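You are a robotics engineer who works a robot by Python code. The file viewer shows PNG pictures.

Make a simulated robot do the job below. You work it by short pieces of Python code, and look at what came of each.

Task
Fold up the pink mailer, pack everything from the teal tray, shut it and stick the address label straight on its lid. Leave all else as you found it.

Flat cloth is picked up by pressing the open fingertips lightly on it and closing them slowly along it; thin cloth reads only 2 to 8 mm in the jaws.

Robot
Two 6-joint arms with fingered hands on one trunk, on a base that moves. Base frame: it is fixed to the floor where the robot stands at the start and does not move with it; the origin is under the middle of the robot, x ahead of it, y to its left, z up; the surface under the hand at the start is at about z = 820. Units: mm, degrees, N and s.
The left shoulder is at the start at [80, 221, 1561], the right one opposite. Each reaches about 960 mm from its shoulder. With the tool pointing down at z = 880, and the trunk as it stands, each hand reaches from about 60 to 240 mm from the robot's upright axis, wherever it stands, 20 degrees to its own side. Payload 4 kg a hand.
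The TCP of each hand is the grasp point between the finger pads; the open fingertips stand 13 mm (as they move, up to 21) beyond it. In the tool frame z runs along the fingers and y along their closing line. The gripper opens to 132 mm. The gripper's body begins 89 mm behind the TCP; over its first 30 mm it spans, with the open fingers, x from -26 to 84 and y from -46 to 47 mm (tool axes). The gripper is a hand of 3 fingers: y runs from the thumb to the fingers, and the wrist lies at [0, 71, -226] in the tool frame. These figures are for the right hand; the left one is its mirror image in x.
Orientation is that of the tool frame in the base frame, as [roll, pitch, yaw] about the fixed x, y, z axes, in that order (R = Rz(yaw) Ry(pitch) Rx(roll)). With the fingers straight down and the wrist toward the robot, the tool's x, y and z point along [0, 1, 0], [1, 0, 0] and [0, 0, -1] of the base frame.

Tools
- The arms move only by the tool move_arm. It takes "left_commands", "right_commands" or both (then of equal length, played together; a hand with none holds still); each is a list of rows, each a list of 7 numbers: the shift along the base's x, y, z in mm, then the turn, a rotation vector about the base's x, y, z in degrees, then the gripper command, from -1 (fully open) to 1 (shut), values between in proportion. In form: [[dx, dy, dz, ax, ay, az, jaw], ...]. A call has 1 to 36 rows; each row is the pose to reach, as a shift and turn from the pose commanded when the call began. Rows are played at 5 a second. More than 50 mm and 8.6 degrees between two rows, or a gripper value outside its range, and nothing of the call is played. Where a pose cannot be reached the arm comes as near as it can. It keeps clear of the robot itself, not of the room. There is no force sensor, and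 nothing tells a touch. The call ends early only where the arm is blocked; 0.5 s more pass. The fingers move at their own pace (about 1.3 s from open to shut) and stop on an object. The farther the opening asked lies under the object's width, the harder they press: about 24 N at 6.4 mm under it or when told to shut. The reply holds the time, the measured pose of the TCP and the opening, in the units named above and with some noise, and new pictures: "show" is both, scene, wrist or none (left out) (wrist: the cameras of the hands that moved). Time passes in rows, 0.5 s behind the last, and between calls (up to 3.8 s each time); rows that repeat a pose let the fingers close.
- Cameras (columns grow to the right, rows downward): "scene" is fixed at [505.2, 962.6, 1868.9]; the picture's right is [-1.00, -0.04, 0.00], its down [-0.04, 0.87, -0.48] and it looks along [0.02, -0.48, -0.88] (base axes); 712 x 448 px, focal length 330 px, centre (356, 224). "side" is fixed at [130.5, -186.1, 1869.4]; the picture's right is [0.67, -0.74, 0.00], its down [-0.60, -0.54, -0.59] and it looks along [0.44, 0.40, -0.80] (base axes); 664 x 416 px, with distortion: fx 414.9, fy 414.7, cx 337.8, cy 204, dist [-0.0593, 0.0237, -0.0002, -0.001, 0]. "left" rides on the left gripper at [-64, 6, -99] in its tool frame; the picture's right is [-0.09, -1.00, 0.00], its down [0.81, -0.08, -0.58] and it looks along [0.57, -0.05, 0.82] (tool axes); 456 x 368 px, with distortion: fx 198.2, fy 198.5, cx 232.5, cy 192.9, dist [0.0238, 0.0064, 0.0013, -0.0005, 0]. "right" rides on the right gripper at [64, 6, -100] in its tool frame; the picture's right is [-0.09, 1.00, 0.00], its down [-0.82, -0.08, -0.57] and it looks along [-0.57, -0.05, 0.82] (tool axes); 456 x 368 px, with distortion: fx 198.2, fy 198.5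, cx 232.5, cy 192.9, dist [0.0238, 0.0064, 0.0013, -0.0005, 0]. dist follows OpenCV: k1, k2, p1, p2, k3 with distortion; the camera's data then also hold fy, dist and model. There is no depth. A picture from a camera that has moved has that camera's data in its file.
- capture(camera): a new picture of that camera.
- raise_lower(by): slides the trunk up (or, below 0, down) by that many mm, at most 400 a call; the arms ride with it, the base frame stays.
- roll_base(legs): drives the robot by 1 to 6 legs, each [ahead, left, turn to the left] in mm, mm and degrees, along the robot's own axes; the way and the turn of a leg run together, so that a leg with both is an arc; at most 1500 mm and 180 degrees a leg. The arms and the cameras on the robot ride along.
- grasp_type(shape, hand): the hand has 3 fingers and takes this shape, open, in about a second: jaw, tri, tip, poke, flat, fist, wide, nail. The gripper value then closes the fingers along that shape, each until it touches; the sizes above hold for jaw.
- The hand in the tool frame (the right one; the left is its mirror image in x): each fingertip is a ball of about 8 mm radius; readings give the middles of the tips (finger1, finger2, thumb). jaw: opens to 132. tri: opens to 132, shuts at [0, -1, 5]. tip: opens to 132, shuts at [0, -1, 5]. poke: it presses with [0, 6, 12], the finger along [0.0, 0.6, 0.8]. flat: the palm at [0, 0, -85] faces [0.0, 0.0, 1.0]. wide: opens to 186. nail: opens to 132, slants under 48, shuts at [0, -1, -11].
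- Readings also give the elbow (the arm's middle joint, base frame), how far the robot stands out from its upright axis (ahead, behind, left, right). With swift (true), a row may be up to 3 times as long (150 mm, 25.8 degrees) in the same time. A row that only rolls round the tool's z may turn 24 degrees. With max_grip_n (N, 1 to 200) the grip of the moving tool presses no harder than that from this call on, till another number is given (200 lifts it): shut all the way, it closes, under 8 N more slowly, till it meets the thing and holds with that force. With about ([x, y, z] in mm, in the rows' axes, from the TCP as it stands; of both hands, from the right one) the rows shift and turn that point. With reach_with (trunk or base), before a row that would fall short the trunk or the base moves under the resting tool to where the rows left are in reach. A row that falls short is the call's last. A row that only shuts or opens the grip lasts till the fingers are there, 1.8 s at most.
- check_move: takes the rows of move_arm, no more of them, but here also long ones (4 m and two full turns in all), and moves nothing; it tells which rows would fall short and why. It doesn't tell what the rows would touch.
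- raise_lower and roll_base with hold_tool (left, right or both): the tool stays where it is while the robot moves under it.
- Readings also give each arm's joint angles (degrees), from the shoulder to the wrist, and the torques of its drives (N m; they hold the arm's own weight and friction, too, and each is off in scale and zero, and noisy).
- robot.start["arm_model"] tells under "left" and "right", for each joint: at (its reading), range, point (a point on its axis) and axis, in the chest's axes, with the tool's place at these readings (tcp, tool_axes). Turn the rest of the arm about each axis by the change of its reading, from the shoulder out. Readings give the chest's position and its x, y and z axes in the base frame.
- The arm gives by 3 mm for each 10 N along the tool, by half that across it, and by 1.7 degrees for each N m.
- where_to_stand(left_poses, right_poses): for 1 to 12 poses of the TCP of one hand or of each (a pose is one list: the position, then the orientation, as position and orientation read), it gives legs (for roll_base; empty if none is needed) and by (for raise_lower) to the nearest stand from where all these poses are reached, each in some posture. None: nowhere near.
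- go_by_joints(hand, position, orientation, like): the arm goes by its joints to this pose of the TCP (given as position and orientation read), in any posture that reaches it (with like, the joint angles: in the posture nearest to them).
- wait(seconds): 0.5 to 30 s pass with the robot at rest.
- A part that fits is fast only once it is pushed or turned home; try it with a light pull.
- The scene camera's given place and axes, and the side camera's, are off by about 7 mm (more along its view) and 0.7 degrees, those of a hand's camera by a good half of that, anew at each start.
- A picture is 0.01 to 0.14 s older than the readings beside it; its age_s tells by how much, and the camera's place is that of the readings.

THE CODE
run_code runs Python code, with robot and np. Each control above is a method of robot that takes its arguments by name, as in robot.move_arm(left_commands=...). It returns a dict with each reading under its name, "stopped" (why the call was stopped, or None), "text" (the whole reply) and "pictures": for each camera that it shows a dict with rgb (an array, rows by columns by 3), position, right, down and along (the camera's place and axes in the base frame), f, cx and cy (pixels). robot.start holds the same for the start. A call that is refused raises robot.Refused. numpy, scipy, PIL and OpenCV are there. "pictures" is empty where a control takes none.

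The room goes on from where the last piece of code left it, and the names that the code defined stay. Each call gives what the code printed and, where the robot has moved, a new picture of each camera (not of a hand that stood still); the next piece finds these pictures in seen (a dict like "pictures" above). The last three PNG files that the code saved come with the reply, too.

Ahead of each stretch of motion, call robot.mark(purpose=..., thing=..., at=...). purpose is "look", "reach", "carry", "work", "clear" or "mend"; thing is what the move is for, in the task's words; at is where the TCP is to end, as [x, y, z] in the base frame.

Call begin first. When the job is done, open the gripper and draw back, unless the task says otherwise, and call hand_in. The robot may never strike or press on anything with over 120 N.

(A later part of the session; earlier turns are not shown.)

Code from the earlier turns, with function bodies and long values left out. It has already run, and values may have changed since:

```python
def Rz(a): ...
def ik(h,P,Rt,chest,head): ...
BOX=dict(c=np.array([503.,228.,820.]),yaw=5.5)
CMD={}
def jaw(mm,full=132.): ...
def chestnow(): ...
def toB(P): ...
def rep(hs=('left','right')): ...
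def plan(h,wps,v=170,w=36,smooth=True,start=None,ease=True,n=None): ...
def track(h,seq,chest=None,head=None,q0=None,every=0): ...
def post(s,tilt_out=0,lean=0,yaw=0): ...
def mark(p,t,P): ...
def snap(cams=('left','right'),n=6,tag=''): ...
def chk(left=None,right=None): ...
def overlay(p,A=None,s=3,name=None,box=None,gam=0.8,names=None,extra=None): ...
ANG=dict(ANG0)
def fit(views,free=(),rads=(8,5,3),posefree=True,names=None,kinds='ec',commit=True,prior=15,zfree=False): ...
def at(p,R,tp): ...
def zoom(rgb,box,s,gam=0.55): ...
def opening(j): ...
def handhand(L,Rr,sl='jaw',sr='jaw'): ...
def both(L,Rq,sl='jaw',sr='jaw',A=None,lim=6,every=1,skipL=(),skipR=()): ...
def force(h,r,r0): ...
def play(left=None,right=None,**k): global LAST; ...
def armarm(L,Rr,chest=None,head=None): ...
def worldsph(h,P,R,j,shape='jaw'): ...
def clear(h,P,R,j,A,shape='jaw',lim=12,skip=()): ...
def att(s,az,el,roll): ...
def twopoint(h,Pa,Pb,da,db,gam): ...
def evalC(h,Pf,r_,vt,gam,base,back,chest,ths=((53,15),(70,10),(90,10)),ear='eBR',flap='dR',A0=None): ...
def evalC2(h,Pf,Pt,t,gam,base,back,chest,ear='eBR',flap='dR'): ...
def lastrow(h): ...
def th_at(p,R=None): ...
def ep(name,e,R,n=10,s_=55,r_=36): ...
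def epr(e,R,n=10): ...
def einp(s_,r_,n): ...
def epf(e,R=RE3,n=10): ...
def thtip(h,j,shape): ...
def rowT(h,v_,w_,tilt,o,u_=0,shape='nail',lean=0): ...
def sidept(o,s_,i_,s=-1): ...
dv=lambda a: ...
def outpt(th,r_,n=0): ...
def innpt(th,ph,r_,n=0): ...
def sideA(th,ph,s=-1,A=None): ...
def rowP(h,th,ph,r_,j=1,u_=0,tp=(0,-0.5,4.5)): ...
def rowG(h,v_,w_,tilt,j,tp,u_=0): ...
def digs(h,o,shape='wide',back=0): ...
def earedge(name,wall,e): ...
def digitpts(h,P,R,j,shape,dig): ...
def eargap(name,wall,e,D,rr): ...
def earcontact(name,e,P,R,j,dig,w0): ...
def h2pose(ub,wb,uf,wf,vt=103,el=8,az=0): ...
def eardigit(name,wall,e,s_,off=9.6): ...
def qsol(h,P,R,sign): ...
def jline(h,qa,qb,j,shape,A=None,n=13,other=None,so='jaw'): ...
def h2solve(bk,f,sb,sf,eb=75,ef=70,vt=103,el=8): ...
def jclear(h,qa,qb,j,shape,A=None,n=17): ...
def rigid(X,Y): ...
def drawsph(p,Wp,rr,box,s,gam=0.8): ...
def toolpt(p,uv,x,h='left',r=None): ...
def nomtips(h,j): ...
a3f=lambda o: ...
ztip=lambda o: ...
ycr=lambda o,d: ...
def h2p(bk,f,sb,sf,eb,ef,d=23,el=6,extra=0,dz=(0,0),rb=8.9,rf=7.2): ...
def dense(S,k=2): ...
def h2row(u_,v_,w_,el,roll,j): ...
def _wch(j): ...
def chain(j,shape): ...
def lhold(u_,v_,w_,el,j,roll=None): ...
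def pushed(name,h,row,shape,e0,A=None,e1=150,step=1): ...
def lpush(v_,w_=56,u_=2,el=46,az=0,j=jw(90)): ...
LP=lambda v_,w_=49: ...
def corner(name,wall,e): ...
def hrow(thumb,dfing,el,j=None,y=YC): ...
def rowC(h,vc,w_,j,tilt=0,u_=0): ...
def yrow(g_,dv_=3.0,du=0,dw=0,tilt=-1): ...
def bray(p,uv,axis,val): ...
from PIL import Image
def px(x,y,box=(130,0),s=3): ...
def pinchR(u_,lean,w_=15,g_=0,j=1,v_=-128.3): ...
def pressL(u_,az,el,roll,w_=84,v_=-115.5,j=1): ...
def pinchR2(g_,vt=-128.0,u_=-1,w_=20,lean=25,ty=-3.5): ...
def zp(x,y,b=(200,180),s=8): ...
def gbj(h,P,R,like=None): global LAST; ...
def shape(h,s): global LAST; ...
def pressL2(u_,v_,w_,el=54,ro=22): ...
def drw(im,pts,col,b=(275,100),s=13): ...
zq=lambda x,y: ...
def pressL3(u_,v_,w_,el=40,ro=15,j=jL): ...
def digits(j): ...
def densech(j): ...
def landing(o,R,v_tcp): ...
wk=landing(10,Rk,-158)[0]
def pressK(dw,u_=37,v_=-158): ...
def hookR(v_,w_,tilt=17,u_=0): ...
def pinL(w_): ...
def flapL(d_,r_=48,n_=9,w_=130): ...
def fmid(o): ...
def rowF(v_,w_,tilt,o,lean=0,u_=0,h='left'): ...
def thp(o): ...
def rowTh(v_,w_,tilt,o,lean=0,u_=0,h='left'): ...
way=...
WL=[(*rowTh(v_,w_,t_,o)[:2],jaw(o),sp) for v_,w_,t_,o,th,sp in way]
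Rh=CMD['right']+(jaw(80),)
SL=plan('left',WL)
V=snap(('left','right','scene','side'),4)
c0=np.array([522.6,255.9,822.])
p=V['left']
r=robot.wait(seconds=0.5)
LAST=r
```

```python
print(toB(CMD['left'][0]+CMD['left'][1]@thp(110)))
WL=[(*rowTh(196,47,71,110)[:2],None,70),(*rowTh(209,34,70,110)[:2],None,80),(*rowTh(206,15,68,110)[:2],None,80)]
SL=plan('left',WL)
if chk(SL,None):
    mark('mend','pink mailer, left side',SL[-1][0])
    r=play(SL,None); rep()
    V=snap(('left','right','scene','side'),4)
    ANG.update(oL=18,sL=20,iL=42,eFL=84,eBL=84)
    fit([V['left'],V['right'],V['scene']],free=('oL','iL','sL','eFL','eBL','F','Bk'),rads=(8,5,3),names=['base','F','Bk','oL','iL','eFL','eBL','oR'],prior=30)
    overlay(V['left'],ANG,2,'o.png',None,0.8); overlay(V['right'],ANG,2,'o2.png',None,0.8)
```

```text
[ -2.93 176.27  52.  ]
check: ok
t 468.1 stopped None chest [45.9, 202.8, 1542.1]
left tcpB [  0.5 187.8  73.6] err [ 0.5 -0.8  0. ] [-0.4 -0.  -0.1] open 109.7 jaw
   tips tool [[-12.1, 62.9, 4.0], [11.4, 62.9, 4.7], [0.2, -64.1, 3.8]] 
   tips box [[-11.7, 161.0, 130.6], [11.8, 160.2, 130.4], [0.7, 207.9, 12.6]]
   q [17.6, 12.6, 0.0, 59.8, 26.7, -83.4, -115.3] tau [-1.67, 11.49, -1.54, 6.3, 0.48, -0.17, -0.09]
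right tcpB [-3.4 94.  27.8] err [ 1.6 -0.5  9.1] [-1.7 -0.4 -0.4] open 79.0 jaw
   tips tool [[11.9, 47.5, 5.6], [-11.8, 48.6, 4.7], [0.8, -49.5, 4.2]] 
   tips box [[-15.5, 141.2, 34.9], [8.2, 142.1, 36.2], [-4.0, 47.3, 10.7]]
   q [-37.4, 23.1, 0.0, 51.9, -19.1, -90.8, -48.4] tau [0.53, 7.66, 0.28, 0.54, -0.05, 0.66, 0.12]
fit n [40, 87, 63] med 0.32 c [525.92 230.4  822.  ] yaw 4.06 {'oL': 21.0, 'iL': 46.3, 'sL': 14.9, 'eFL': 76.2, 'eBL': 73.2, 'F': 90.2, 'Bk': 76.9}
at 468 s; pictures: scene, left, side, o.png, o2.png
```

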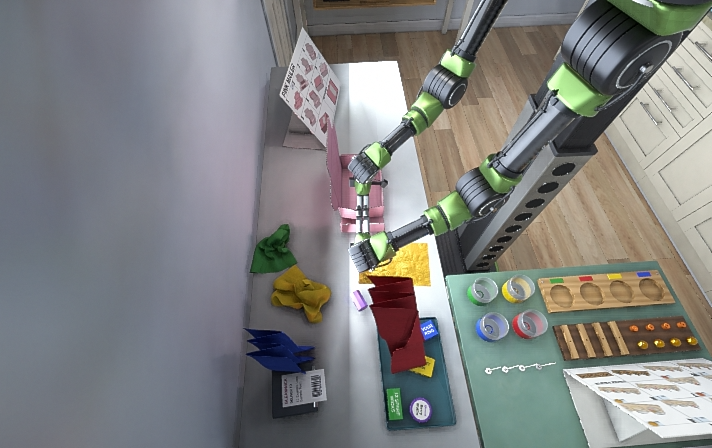

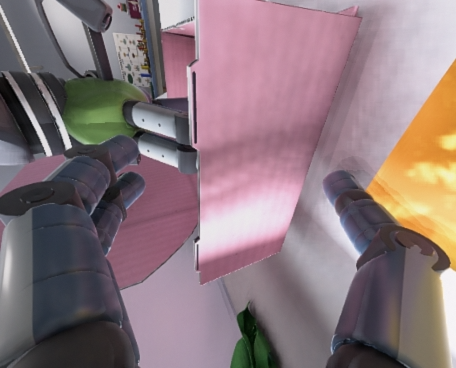

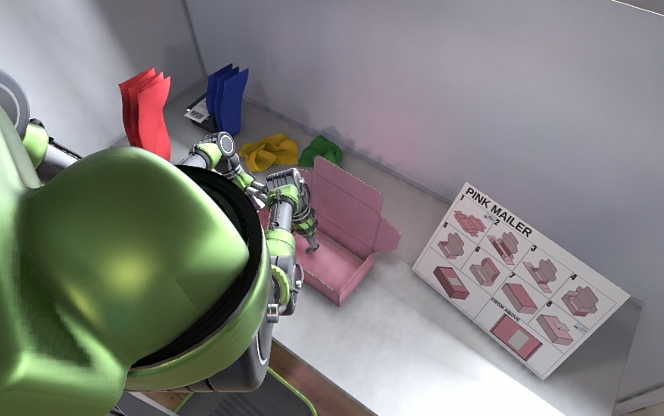

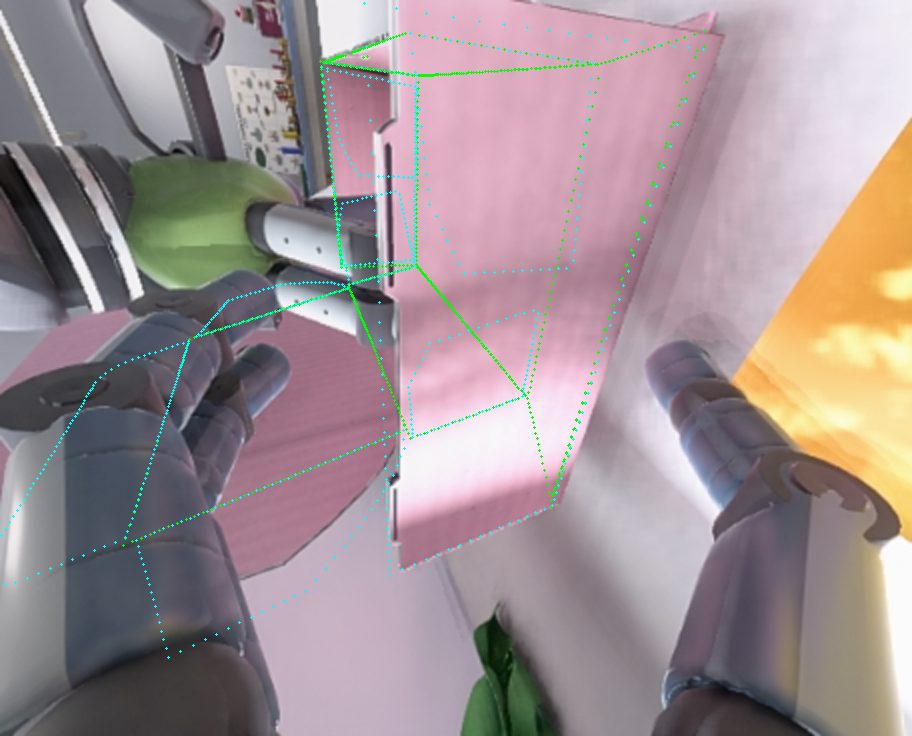

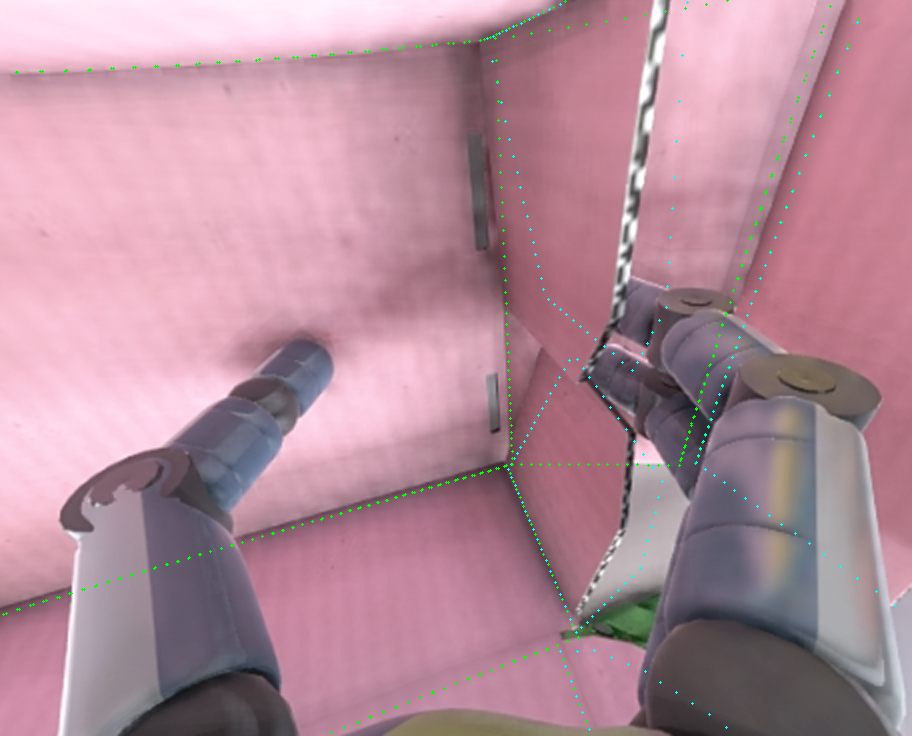

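```python
ANG.update(F=90,Bk=86,eFL=87,eBL=85,oL=21,sL=22,iL=39)
fit([V['right'],V['scene'],V['side']],free=('F','Bk','lid'),rads=(5,3),names=['base','F','Bk','oR','lid','tuck','dR'])
def holdR(w_,u_=18,vt=-132.5,o=118,tilt=-3): return (*at([u_,vt,w_],post(-1,tilt,0,90),[0,-63.8,6.]),jaw(o))
WR=[(*hookR(139,62,23,-3)[:2],None,100),(*hookR(128,100,26,-2)[:2],None),(*at([8,5,110],post(-1,12,0,90),[0,0,0]),jaw(100)),(*holdR(100,16,-137)[:2],jaw(118)),(*holdR(60,18,-137)[:2],None),(*holdR(24,18,-133)[:2],None,110),(*holdR(9)[:2],None,40)]
SR=plan('right',WR,v=190)
SL=plan('left',[(*rowTh(207,15,75,110)[:2],None)])
both(SL,SR,'jaw','jaw',None,6); track('right',SR)
nm,pb,rr=worldsph('right',*holdR(18)); print([(n,list(np.round(x))) for n,x in zip(nm,pb) if 'tip' in n])
if chk(SL,SR):
    mark('reach','pink mailer, hold the base',SR[-1][0])
    r=play(SL,SR); rep()
    V=snap(('left','right','scene','side'),3)
    fit([V['right'],V['scene'],V['side']],free=('F','Bk','lid'),rads=(6,3),names=['base','F','Bk','oR','lid','tuck','dR'])
    overlay(V['left'],ANG,2,'o.png',None,0.8); overlay(V['right'],ANG,2,'o2.png',None,0.8)
```

```text
fit n [72, 49, 223] med 0.23 c [524.84 229.23 822.  ] yaw 3.77 {'F': 88.9, 'Bk': 85.6, 'lid': -2.2}
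hand-hand min (37, 'f1tip', 'f12') row 2 of 13
  left 0 thtip/table:4 th2/table:5
  right 0 thtip/base:-4 thtip/table:-3 th2/base:1 th2/table:2 f21/eBL:3 f22/eBL:5 f11/eFL:5
  right 1 f22/eBL:5 f2tip/eBL:6
  right 9 th1/oR:-4 th1/sR:-4 th1/eBR:2 th1/iR:3 th2/oR:4
  right 10 th1/oR:-10 th1/sR:-9 th0/sR:-5 th1/eBR:-3 th0/iR:-3 th0/oR:-3 th1/iR:-2 th2/oR:3 f1tip/base:3 f2tip/base:3 f1tip/table:5 f2tip/table:5 th2/eBR:6
  right 11 th0/sR:-13 th1/oR:-10 th0/iR:-9 th0/oR:-8 th1/eBR:-7 f1tip/base:-5 f2tip/base:-5 f1tip/table:-3 f2tip/table:-3 th1/sR:-2 th1/iR:-2 th0/eBR:-1 f12/base:0 f22/base:0 f12/table:2 f22/table:2 th2/oR:3 thtip/table:5 th2/eBR:6
  right 12 th0/sR:-11 th1/oR:-10 th0/iR:-9 th0/oR:-8 th1/eBR:-7 f1tip/base:-6 f2tip/base:-6 f1tip/table:-5 f2tip/table:-5 th0/eBR:-3 th1/iR:-2 th1/sR:-1 f12/base:-1 f22/base:-1 f12/table:0 f22/table:0 th2/oR:3 thtip/table:3 th2/eBR:6
right 13 rows, margin 7.1 max step 10.6 end [-27.  20.  51. -37. -94. -56.]
[('f1tip', [6.0, -2.0, 12.0]), ('f2tip', [30.0, -2.0, 12.0]), ('thtip', [18.0, -137.0, 20.0])]
check: ok
t 472.0 stopped None chest [46.3, 201.5, 1541.2]
left tcpB [ -0.5 195.   76.1] err [-0.5 -1.9  0.9] [ 0.1  0.2 -0.3] open 109.6 jaw
   tips tool [[-12.1, 62.9, 4.0], [11.4, 62.9, 4.7], [0.2, -64.1, 3.8]] 
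   tips box [[-12.5, 174.8, 135.8], [11.0, 174.0, 135.6], [-0.5, 208.1, 13.2]]
   q [20.5, 16.1, 0.0, 51.1, 32.1, -83.4, -120.9] tau [-1.47, 12.85, -1.57, 5.51, 0.62, -0.35, -0.14]
right tcpB [ 19.9 -70.6  17.6] err [ 1.9 -2.1  5.9] [-0.3 -0.3 -0.4] open 116.3 jaw
   tips tool [[12.1, 65.4, 5.1], [-11.7, 66.0, 5.8], [0.0, -67.0, 3.8]] 
   tips box [[8.2, -5.5, 8.7], [32.0, -5.1, 8.1], [19.4, -137.7, 17.7]]
   q [-27.1, 18.3, 0.0, 54.7, -37.2, -96.1, -56.8] tau [-2.99, 10.19, 0.59, 3.57, 1.93, 1.49, 0.05]
fit n [28, 52, 168] med 0.22 c [524.13 232.71 822.  ] yaw 3.94 {'F': 88.8, 'Bk': 84.8, 'lid': -1.1}
at 472 s; pictures: scene, right, left, side, o.png, o2.png
```

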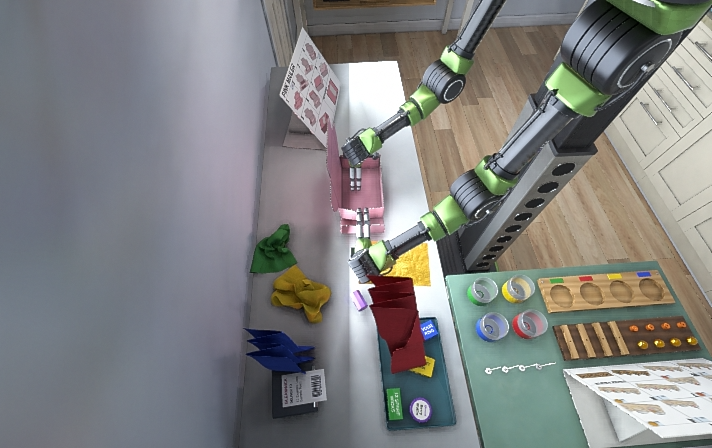

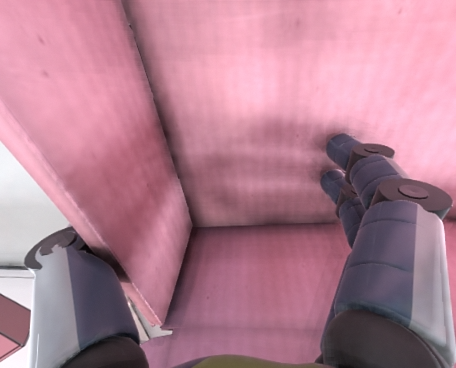

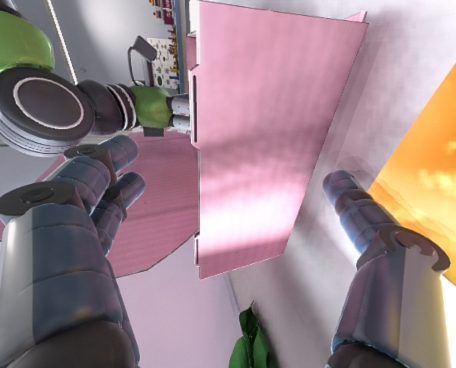

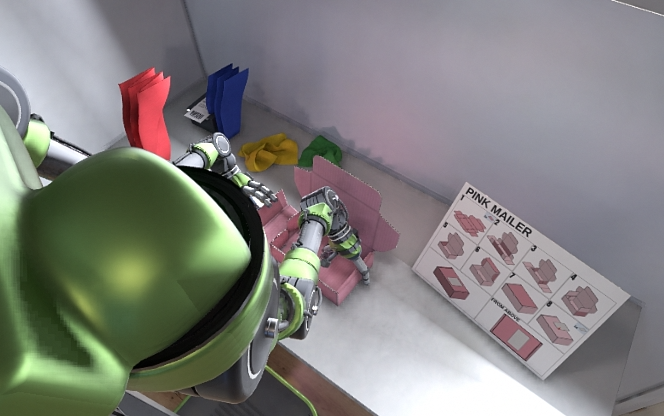

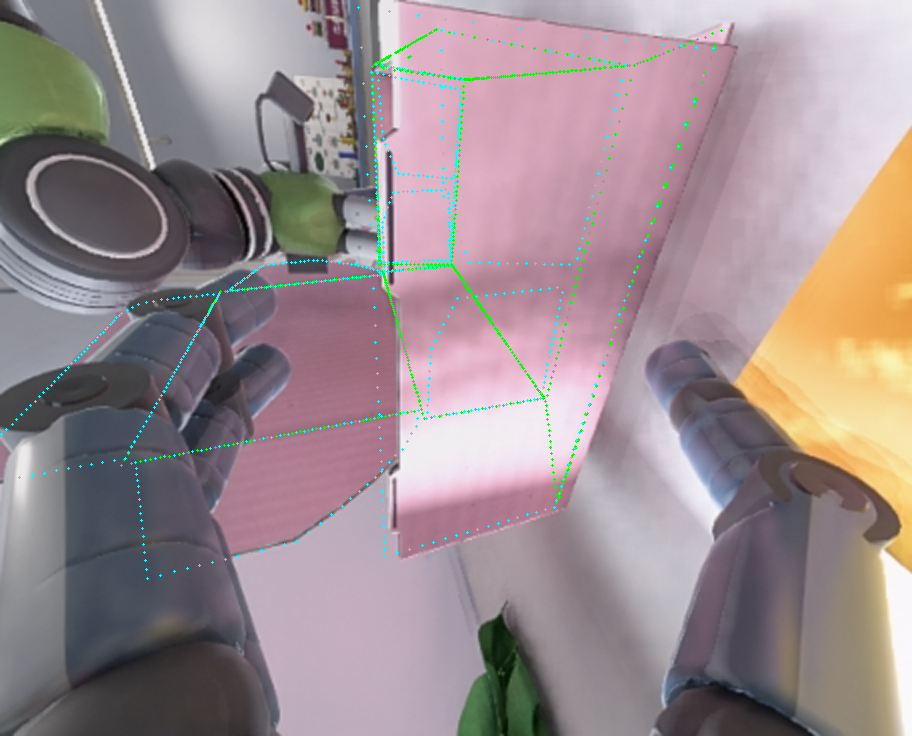

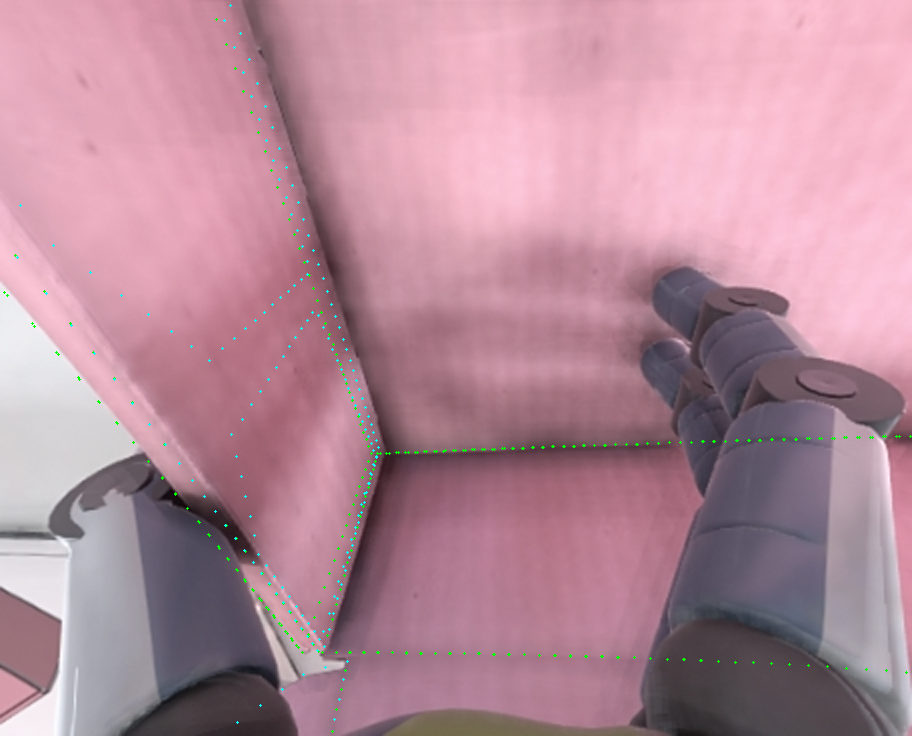

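```python
fit([V['right'],V['left'],V['scene'],V['side']],free=('F','Bk','oL','iL'),rads=(5,3),names=['base','F','Bk','oR','iR','iL','oL'])
Pc,Rc=CMD['right']; SR=[(Pc+[0,0,-2.5],Rc,jaw(118)),(Pc+[0,0,-5],Rc,jaw(118))]
way=[(250,22,72,100,130),(247,19,70,44,130),(215,17,70,44,100),(196,16.5,70,44,70),(184,17,71,44,60),(178,25,74,44,60),(166,38,75,44,70),(153,46,74,44,70),(141,51,73,44,70),(129.5,53,72,44,60)]
WL=[(*rowTh(v_,w_,t_,o,0,-4)[:2],jaw(o),sp) for v_,w_,t_,o,sp in way]
SL=plan('left',WL)
for i,s in enumerate(SL[:9]): print(i,round(opening(s[2])),clear('left',*s,ANG,'jaw',6))
print(len(SL),armarm(SL[-1],SR[-1]),handhand(SL[-1],SR[-1])); track('left',SL); chk(SL,SR)
```

```text
fit n [39, 19, 84, 67] med 0.41 c [525.09 234.87 822.  ] yaw 3.82 {'F': 87.7, 'Bk': 86.7, 'oL': 19.1, 'iL': 42.8}
0 107 
1 102 
2 87 
3 67 
4 48 
5 44 f2tip/iL:2 f1tip/iL:2
6 44 f12/iL:-8 f22/iL:-8 f11/iL:1 f21/iL:1 f1tip/iL:1 f2tip/iL:1
7 44 f11/iL:-9 f21/iL:-9 f22/iL:-3 f12/iL:-3 thtip/sL:2 thtip/oL:2 thtip/iL:4 th2/sL:6
8 44 f11/iL:-10 f21/iL:-10 thtip/oL:-3 th2/oL:-1 th2/sL:-1 thtip/sL:1 th2/iL:3 f20/iL:5 f10/iL:5
15 247 (99, 'f2tip', 'wrist')
left 15 rows, margin 28.3 max step 4.3 end [  11.   10.   63.   31.  -82. -110.]
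check: ok
at 472 s; pictures: scene, side
```

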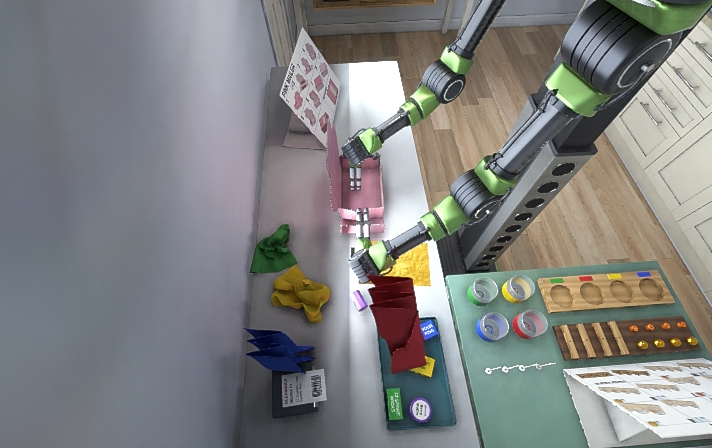

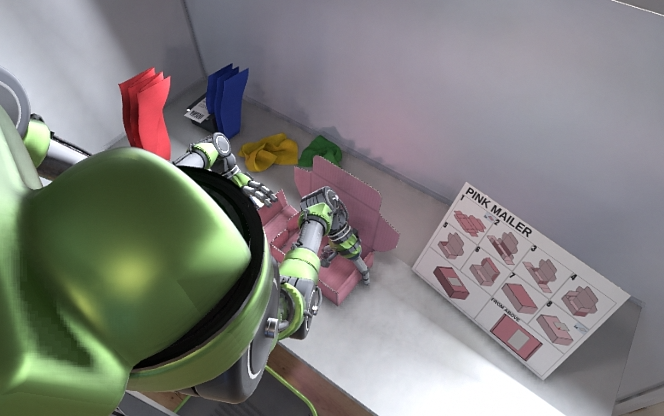

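```python
S1=plan('left',WL[:2]); 
mark('work','pink mailer, left side',WL[-1][0])
r=play(S1,SR); print(LAST['left_opening'],LAST['left_fingertips'])
if r and abs(LAST['left_opening']-44)<4:
    S2=plan('left',WL[2:]); r=play(S2,None)
rep()
V=snap(('left','right','scene','side'),3)
ANG.update(oL=88,sL=30,iL=45,eFL=90,eBL=90)
fit([V['right'],V['left'],V['scene'],V['side']],free=('F','Bk','oL','iL','lid'),rads=(8,5,3),names=['base','F','Bk','oR','iR','iL','oL','lid','tuck'])
overlay(V['left'],ANG,2,'o.png',None,0.8); overlay(V['scene'],ANG,7,'o3.png',(320,130,440,295),1.1)
```

```text
43.5 [[-12.2, 29.1, 5.1], [11.5, 29.7, 5.0], [-0.3, -31.6, 3.5]]
t 477.4 stopped None chest [44.6, 200.7, 1541.1]
left tcpB [ -2.8 122.9  83.9] err [ 1.2 -0.3  0.2] [ 0.2 -0.3 -0.1] open 44.5 jaw
   tips tool [[-12.5, 30.6, 4.7], [12.2, 30.2, 6.1], [-0.3, -31.6, 3.5]] 
   tips box [[-15.5, 108.9, 111.4], [9.2, 107.6, 110.7], [-2.9, 129.4, 52.8]]
   q [11.3, 9.5, 0.0, 63.6, 31.3, -82.1, -110.2] tau [-2.87, 9.88, -1.44, 6.07, 1.2, -0.51, -0.16]
right tcpB [ 19.5 -77.6  17.4] err [ 2.2 -3.5 10.7] [ 1.  -0.3  0.1] open 119.0 jaw
   tips tool [[12.1, 65.4, 5.1], [-12.8, 66.9, 6.0], [0.6, -71.4, 2.7]] 
   tips box [[7.3, -12.5, 9.9], [32.2, -11.0, 9.2], [19.0, -149.1, 17.2]]
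   q [-26.4, 18.0, 0.0, 55.0, -36.4, -94.8, -57.5] tau [-4.21, 8.28, 0.44, 1.86, 2.27, 2.59, 0.6]
fit n [31, 38, 54, 145] med 0.18 c [522.51 232.84 822.  ] yaw 3.99 {'F': 90.3, 'Bk': 83.3, 'oL': 88.7, 'iL': 48.4, 'lid': 0.2}
at 477 s; pictures: scene, right, left, side, o.png, o3.png
```

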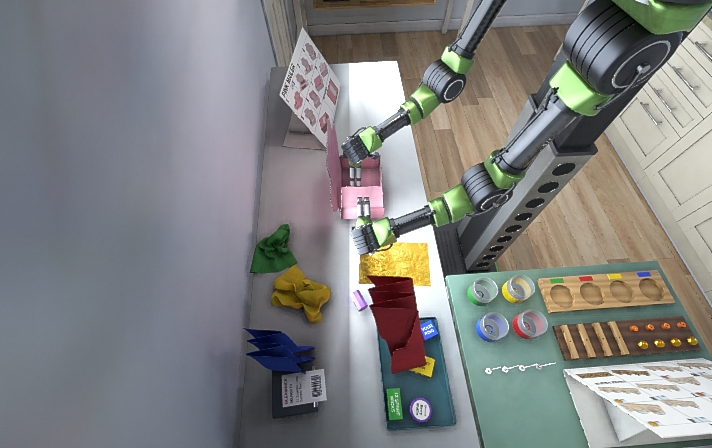

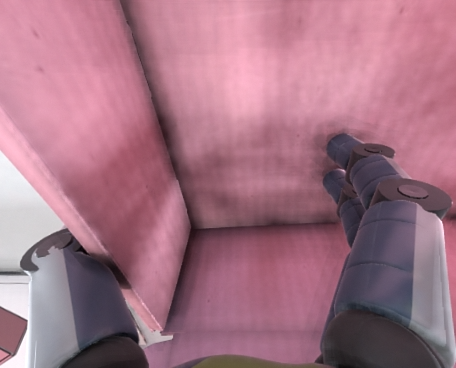

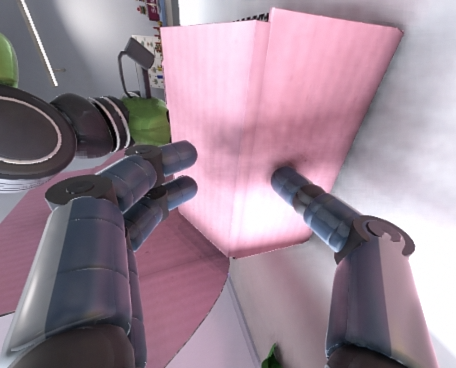

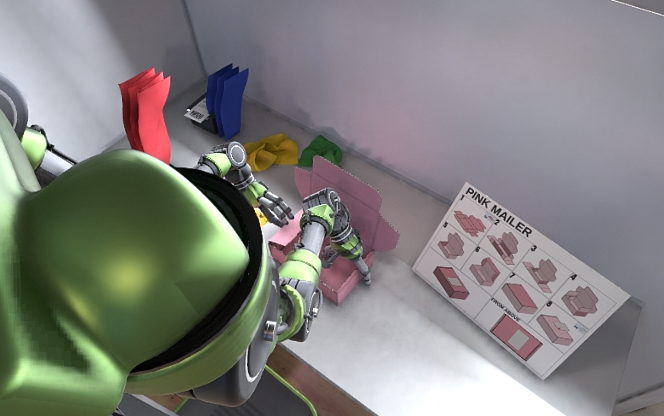

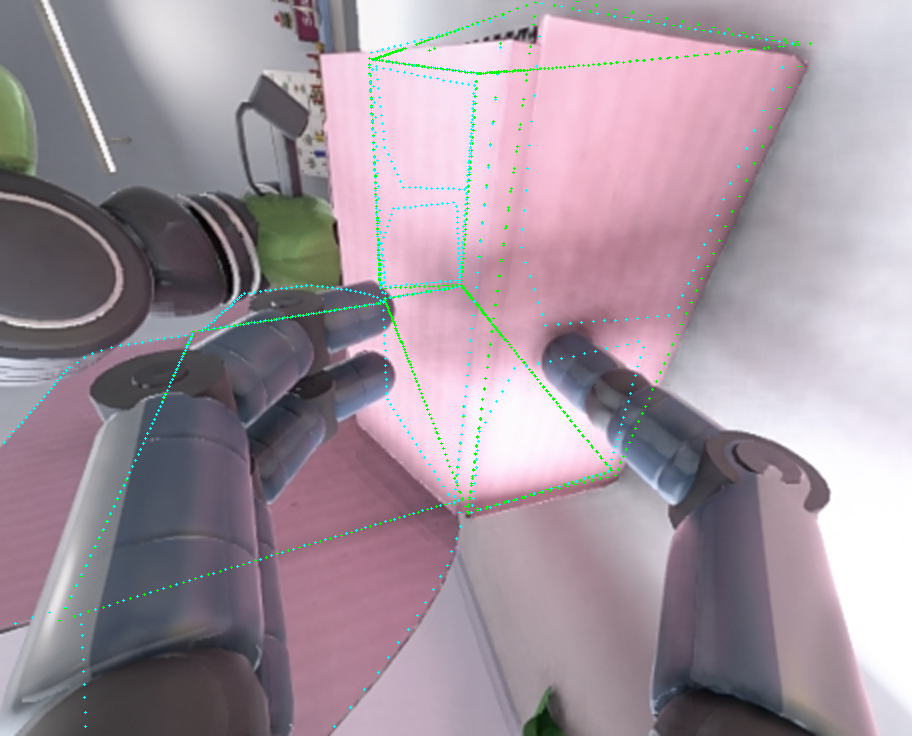

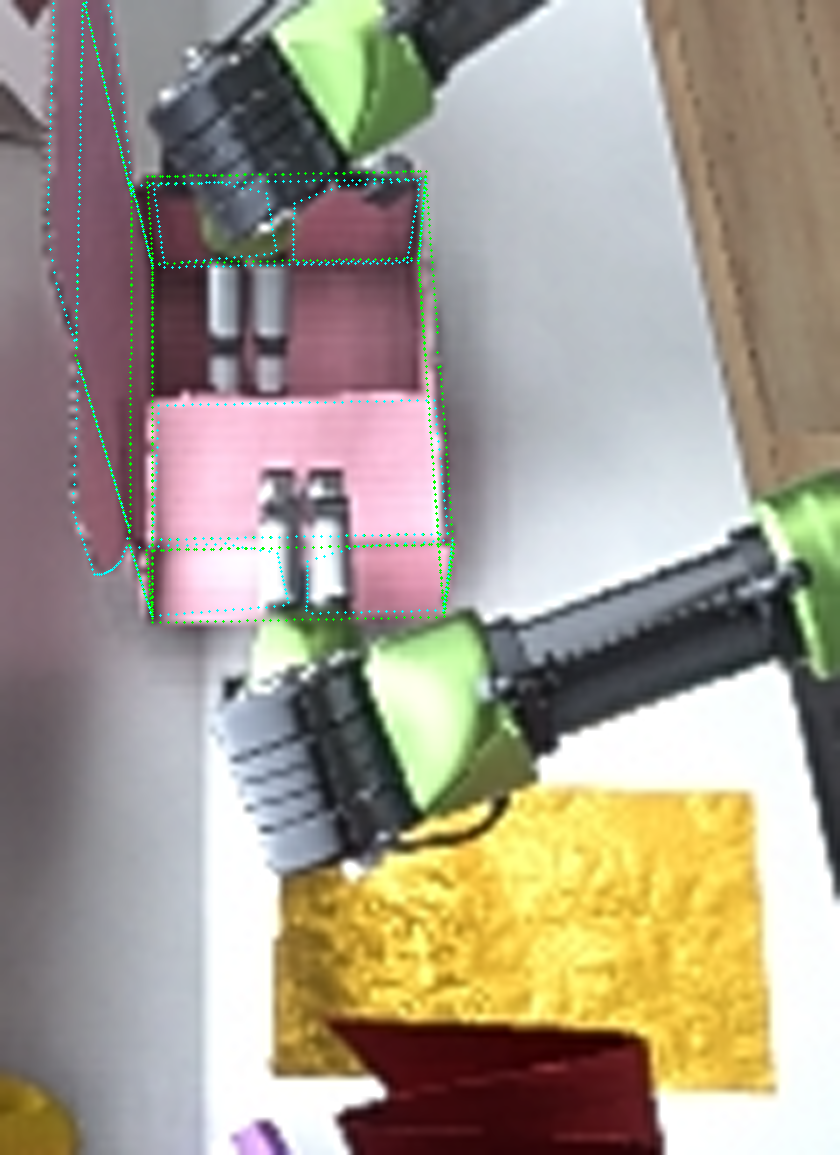

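```python
Rh=CMD['right']+(jaw(118),)
v0=toB(CMD['left'][0]+CMD['left'][1]@thp(44)); print(v0)
vt=v0[1]-1.5
way=[(vt,55,50,0),(vt,55,35,3),(vt,53,20,8),(vt,48,7,13),(vt,41,0,17)]
WL=[(*rowTh(v_,w_,t_,44,ln,-2)[:2],None) for v_,w_,t_,ln in way]
SL=plan('left',WL,v=100,w=32)
A1=sideA(90,225,1)
both(SL,None,'jaw','jaw',A1,8,skipL=('iL','oL','sL','eFL','eBL'),skipR=('base','table','oR','sR','iR','eBR','eFR')); print([armarm(s,Rh) for s in SL]); track('left',SL)
if chk(SL,None):
    mark('work','pink mailer, left inner wall',SL[-1][0])
    r=play(SL,None); rep()
    V=snap(('left','right','scene'),3); ANG.update(A1)
    overlay(V['left'],ANG,2,'o.png',None,0.8); overlay(V['scene'],ANG,7,'o3.png',(320,130,440,295),1.1)
```

```text
[ -0.91 131.36  53.  ]
hand-hand min (0, 'wrist', 'wrist') row 12 of 13
[241, 228, 216, 203, 191, 179, 167, 154, 132, 109, 86, 66, 59]
left 13 rows, margin 24.1 max step 6.3 end [-31.   3.  78. -42. -91. -51.]
check: left hand would fall short: row 12, 13 (row 12: the arm would meet the other arm; short by 5.0 mm and 4.0 degrees; the last pose is in reach with the trunk moved by -100.0 mm; with reach_with the robot looks for a place from which the rows are in reach)
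left fingertips at the last pose, as now bent (base frame): [[505.0, 301.0, 858.0], [528.0, 302.0, 864.0], [512.0, 362.0, 862.0]]
at 477 s; pictures: scene, side
```

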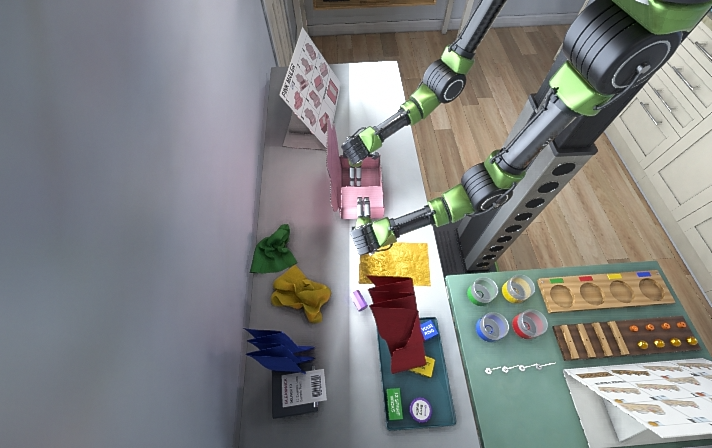

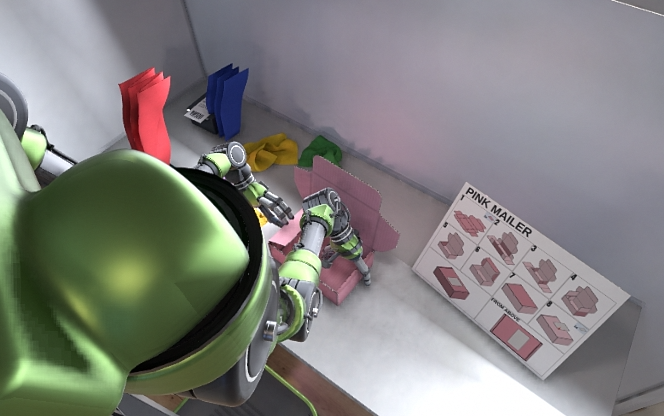

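```python
way=[(vt,55,50,0),(vt,54,36,3),(vt,48,24,9),(vt,38,15,15)]
WL=[(*rowTh(v_,w_,t_,44,ln,-2)[:2],None) for v_,w_,t_,ln in way]
SL=plan('left',WL,v=100,w=32)
nm,pb,rr=worldsph('left',*SL[-1]); print([(n,list(np.round(x))) for n,x in zip(nm,pb) if 'tip' in n])
A1=sideA(90,215,1)
both(SL,None,'jaw','jaw',A1,8,skipL=('iL','oL','sL','eFL','eBL'),skipR=('base','table','oR','sR','iR','eBR','eFR')); print([armarm(s,Rh) for s in SL])
for vT,w_,t_,ln in ((108,30,10,20),(116,24,5,25),(123,21,0,25),(123,21,3,25)):
    s=(*at([0,vT,w_],post(1,t_,ln,90),[0,0,0]),1); print(armarm(s,Rh),handhand(s,Rh))
if chk(SL,None):
    mark('work','pink mailer, left inner wall',SL[-1][0])
    r=play(SL,None); rep()
    V=snap(('left','right','scene'),3); ANG.update(A1)
    overlay(V['left'],ANG,2,'o.png',None,0.8); overlay(V['scene'],ANG,7,'o3.png',(320,130,440,295),1.1)
```

```text
[('f1tip', [-13.0, 70.0, 49.0]), ('f2tip', [10.0, 71.0, 55.0]), ('thtip', [-2.0, 130.0, 38.0])]
hand-hand min (27, 'wrist', 'wrist') row 10 of 11
[241, 229, 217, 205, 193, 181, 171, 161, 141, 122, 112]
104 (23, 'wrist', 'wrist')
106 (31, 'wrist', 'wrist')
100 (27, 'wrist', 'wrist')
107 (31, 'wrist', 'wrist')
check: ok
t 480.1 stopped None chest [44.3, 201.3, 1542.1]
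left tcpB [-3.4 99.9 49.7] err [-0.5 -0.8  0.4] [ 0. -0.  0.] open 42.5 jaw
   tips tool [[-11.2, 29.8, 5.1], [12.2, 30.2, 6.1], [-0.3, -32.3, 3.8]] 
   tips box [[-12.8, 69.1, 49.8], [10.0, 70.1, 54.9], [-2.7, 130.2, 37.7]]
   q [-23.2, -1.0, 0.0, 86.0, -28.3, -84.2, -58.6] tau [-2.19, 7.21, -1.5, 6.54, -0.14, 0.2, -0.1]
right tcpB [ 22.1 -76.1  17.3] err [ 2.2 -3.8 10.6] [ 1.  -0.4  0.1] open 118.1 jaw
   tips tool [[11.6, 65.8, 6.0], [-12.0, 65.8, 6.0], [0.6, -71.4, 2.7]] 
   tips box [[10.6, -10.5, 8.9], [34.2, -10.5, 9.1], [21.4, -147.5, 17.1]]
   q [-26.5, 18.1, 0.0, 55.0, -36.4, -94.7, -57.4] tau [-4.11, 7.88, 0.46, 1.78, 2.11, 2.24, 0.5]
at 480 s; pictures: scene, left, side, o.png, o3.png
```

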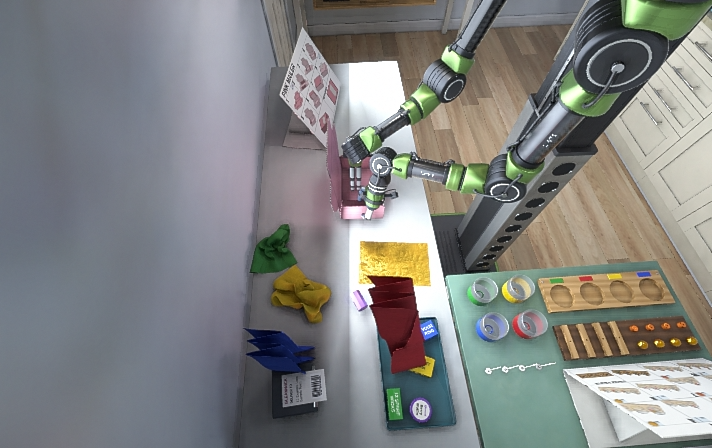

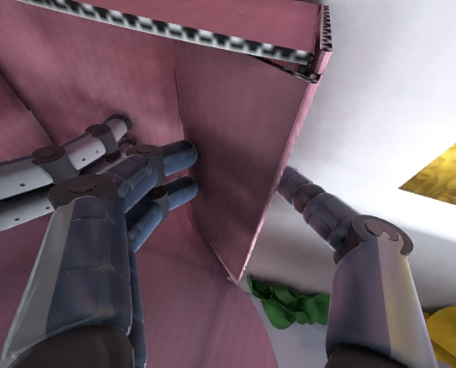

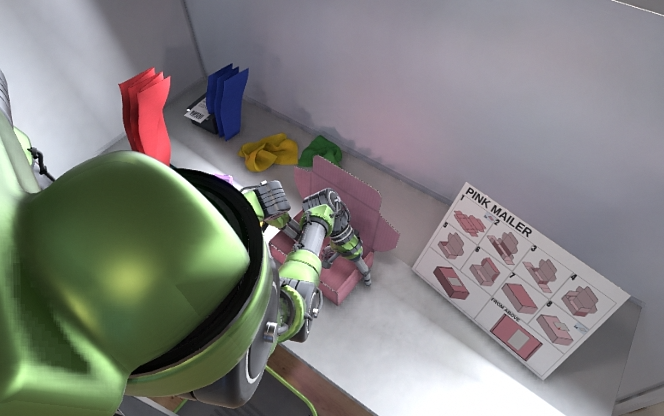

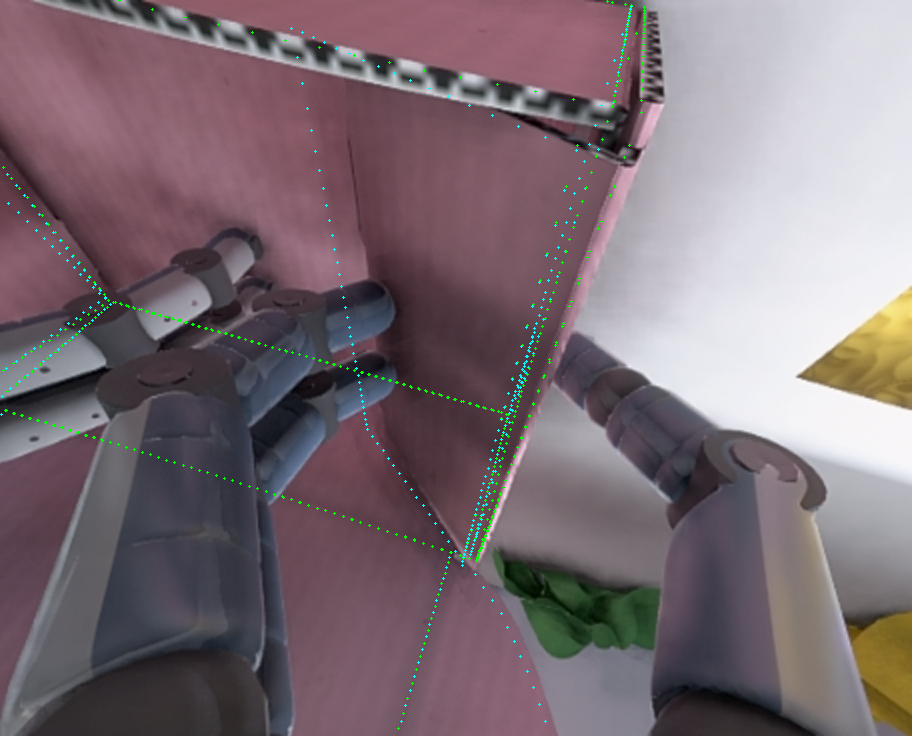

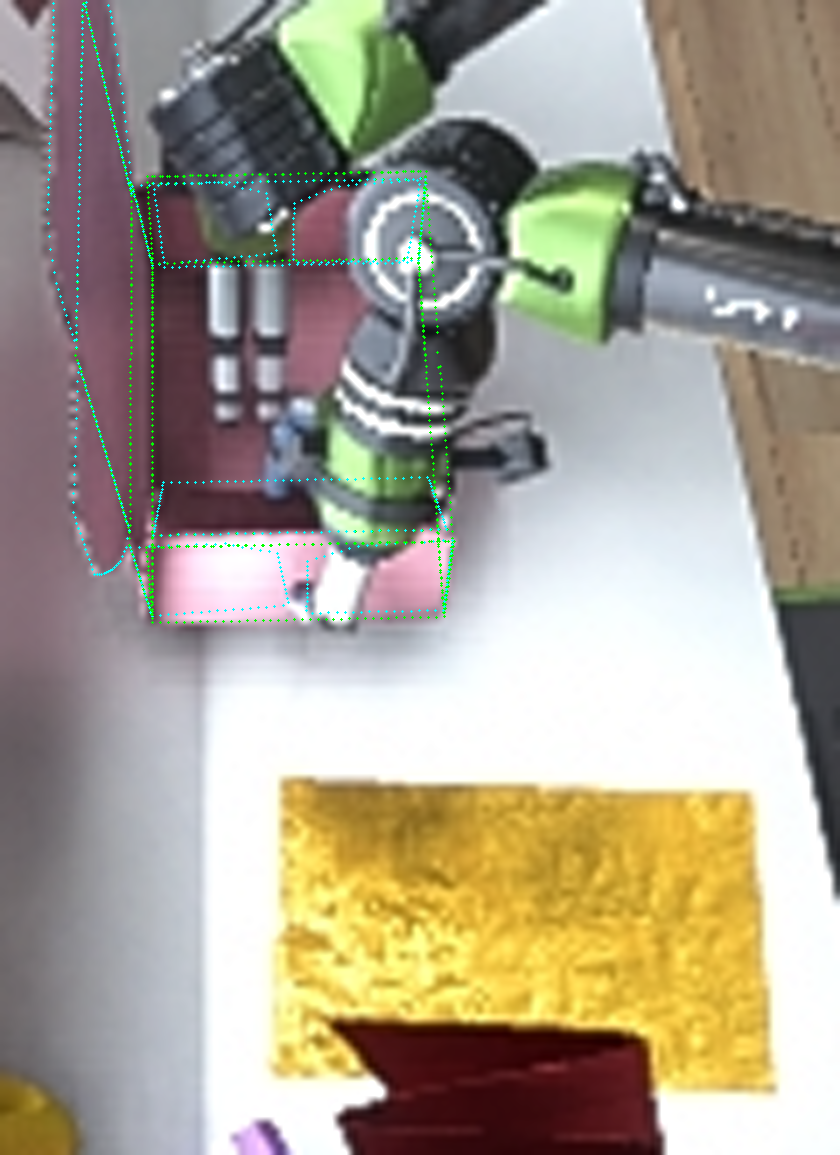

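```python
L_free=LAST
def pinL2(vT,w_,t_,ln,g_=0,u_=-1,j=1): return (*at([u_,vT,w_],Rz(g_)@post(1,t_,ln,90),[0,0,0]),j)
SL=[pinL2(101,46,14,16),pinL2(103,42,13,18),pinL2(106,36,11,20),pinL2(110,31,8,22),pinL2(113,27,5,24),pinL2(116,24,3,25),pinL2(118,23,2,25)]
both(SL,None,'jaw','jaw',sideA(90,250,1),6,skipL=('iL','oL','sL','eFL','eBL'),skipR=('base','table','oR','sR','iR','eBR','eFR')); print([armarm(s,Rh) for s in SL])
if chk(SL,None):
    mark('work','pink mailer, left inner wall',SL[-1][0])
    r=play(SL,None); rep(); print(force('left',LAST,L_free))
    V=snap(('left','right'),3); ANG.update(sideA(90,262,1))
    overlay(V['left'],ANG,2,'o.png',None,0.8); overlay(V['right'],ANG,2,'o2.png',None,0.8)
```

```text
hand-hand min (25, 'wrist', 'wrist') row 0 of 7
  left 5 f1tip/base:5
  left 6 f1tip/base:4 f1tip/table:6
[108, 108, 106, 103, 101, 102, 101]
check: ok
t 482.1 stopped None chest [44.0, 199.7, 1542.7]
left tcpB [ -0.6 116.8  27.4] err [ 0.4 -1.2  4.4] [ 0.2 -0.4  0.2] open 19.1 jaw
   tips tool [[-11.6, 11.1, 2.9], [11.6, 10.9, 2.7], [-0.3, -11.8, -0.1]] 
   tips box [[-9.8, 105.4, 20.2], [11.1, 106.0, 30.3], [-0.9, 128.6, 27.0]]
   q [-30.7, -1.6, 0.0, 79.1, -45.0, -81.9, -42.7] tau [-1.29, 4.09, -1.48, 2.31, 0.3, -0.21, -0.34]
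right tcpB [ 22.5 -74.7  16.6] err [ 2.6 -2.4  9.9] [ 0.9 -0.4 -0.1] open 120.1 jaw
   tips tool [[12.0, 66.1, 5.6], [-12.7, 66.8, 5.9], [-0.2, -70.9, 4.5]] 
   tips box [[10.9, -8.8, 8.5], [35.6, -8.2, 8.4], [22.3, -145.7, 14.7]]
   q [-26.5, 18.2, 0.0, 54.7, -36.5, -94.7, -57.3] tau [-4.09, 8.32, 0.2, 0.68, 2.64, 1.98, 0.32]
[  2.6   2.1 -10.9]
at 482 s; pictures: scene, left, side, o.png, o2.png
```

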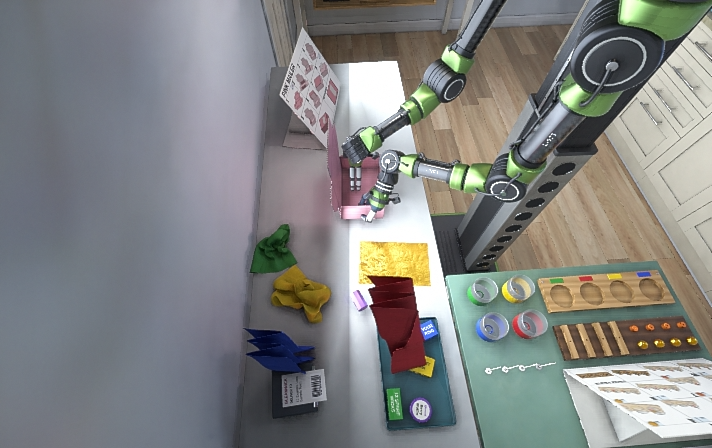

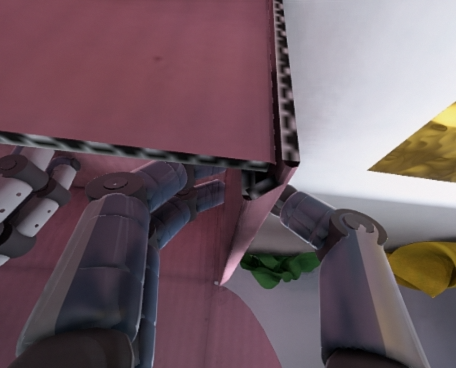

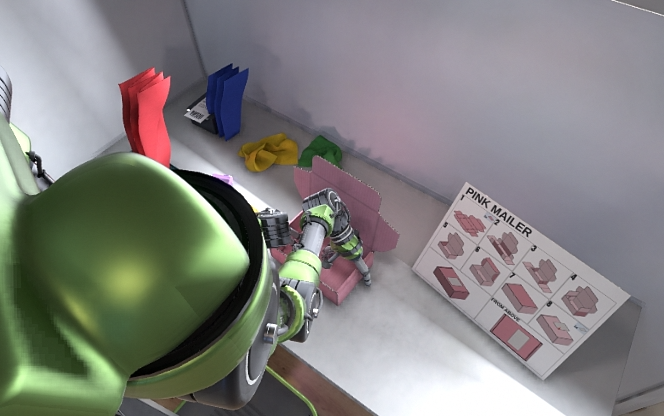

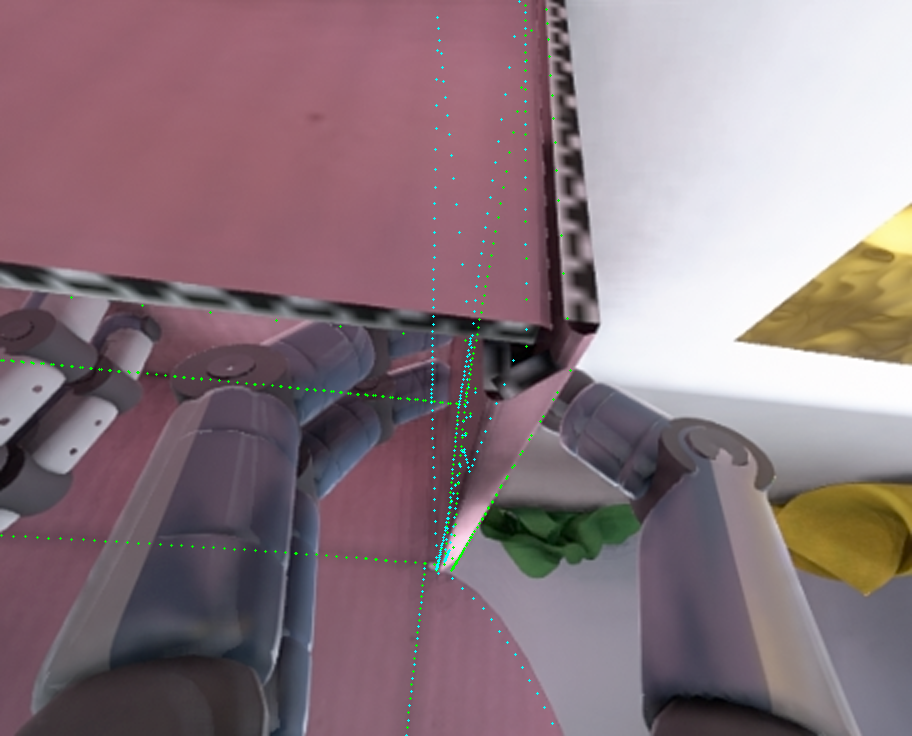

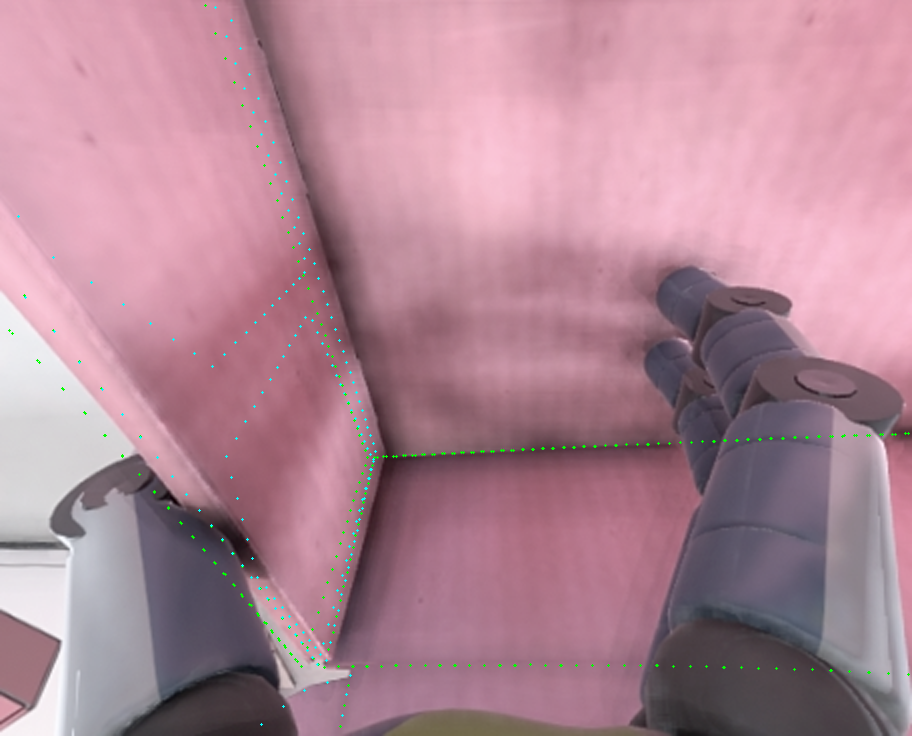

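```python
p=V['left']; Image.fromarray(zoom(p['rgb'],(205,140,320,295),7,0.65)).save('z.png')
zq=lambda x,y: zp(x,y,(205,140),7)
Lr=CMD['left']+(1,)
RkR=att(-1,4,16,43)
def pressKR(dw,u_=36,v_=158,R=RkR): return (*at([u_,v_,wk+dw],R,[0,0,0]),jaw(10))
ANG.update(oL=90,sL=58,iL=122)
for dw in (8,0,-16):
    s=pressKR(dw); print(dw,handhand(Lr,s),armarm(Lr,s),clear('right',*s,ANG,'jaw',8,('eFL','eBL')),[ (round(m),np.round(q)) for m,q in ik('right',*s[:2],*chestnow())])
```

```text
8 (9, 'f20', 'cam') 104 th1/sL:1 th1/iL:2 th1/oL:6 [(50, array([ -24.,    9.,    0.,   63.,   36.,  -32., -110.])), (20, array([ -24.,    9.,    0.,   63., -144.,   32.,   70.]))]
0 (8, 'f20', 'cam') 103 th1/sL:-6 th1/iL:-6 th1/oL:-2 th2/sL:7 th2/oL:8 [(48, array([ -24.,   10.,    0.,   61.,   38.,  -30., -112.])), (22, array([ -24.,   10.,    0.,   61., -142.,   30.,   68.]))]
-16 (3, 'f20', 'f10') 103 th1/oL:-11 th1/iL:-10 th1/sL:-4 th2/oL:4 th2/sL:6 th0/iL:8 [(43, array([ -24.,   11.,    0.,   56.,   42.,  -27., -116.])), (26, array([ -24.,   11.,    0.,   56., -138.,   27.,   64.]))]
at 482 s; pictures: z.png
```

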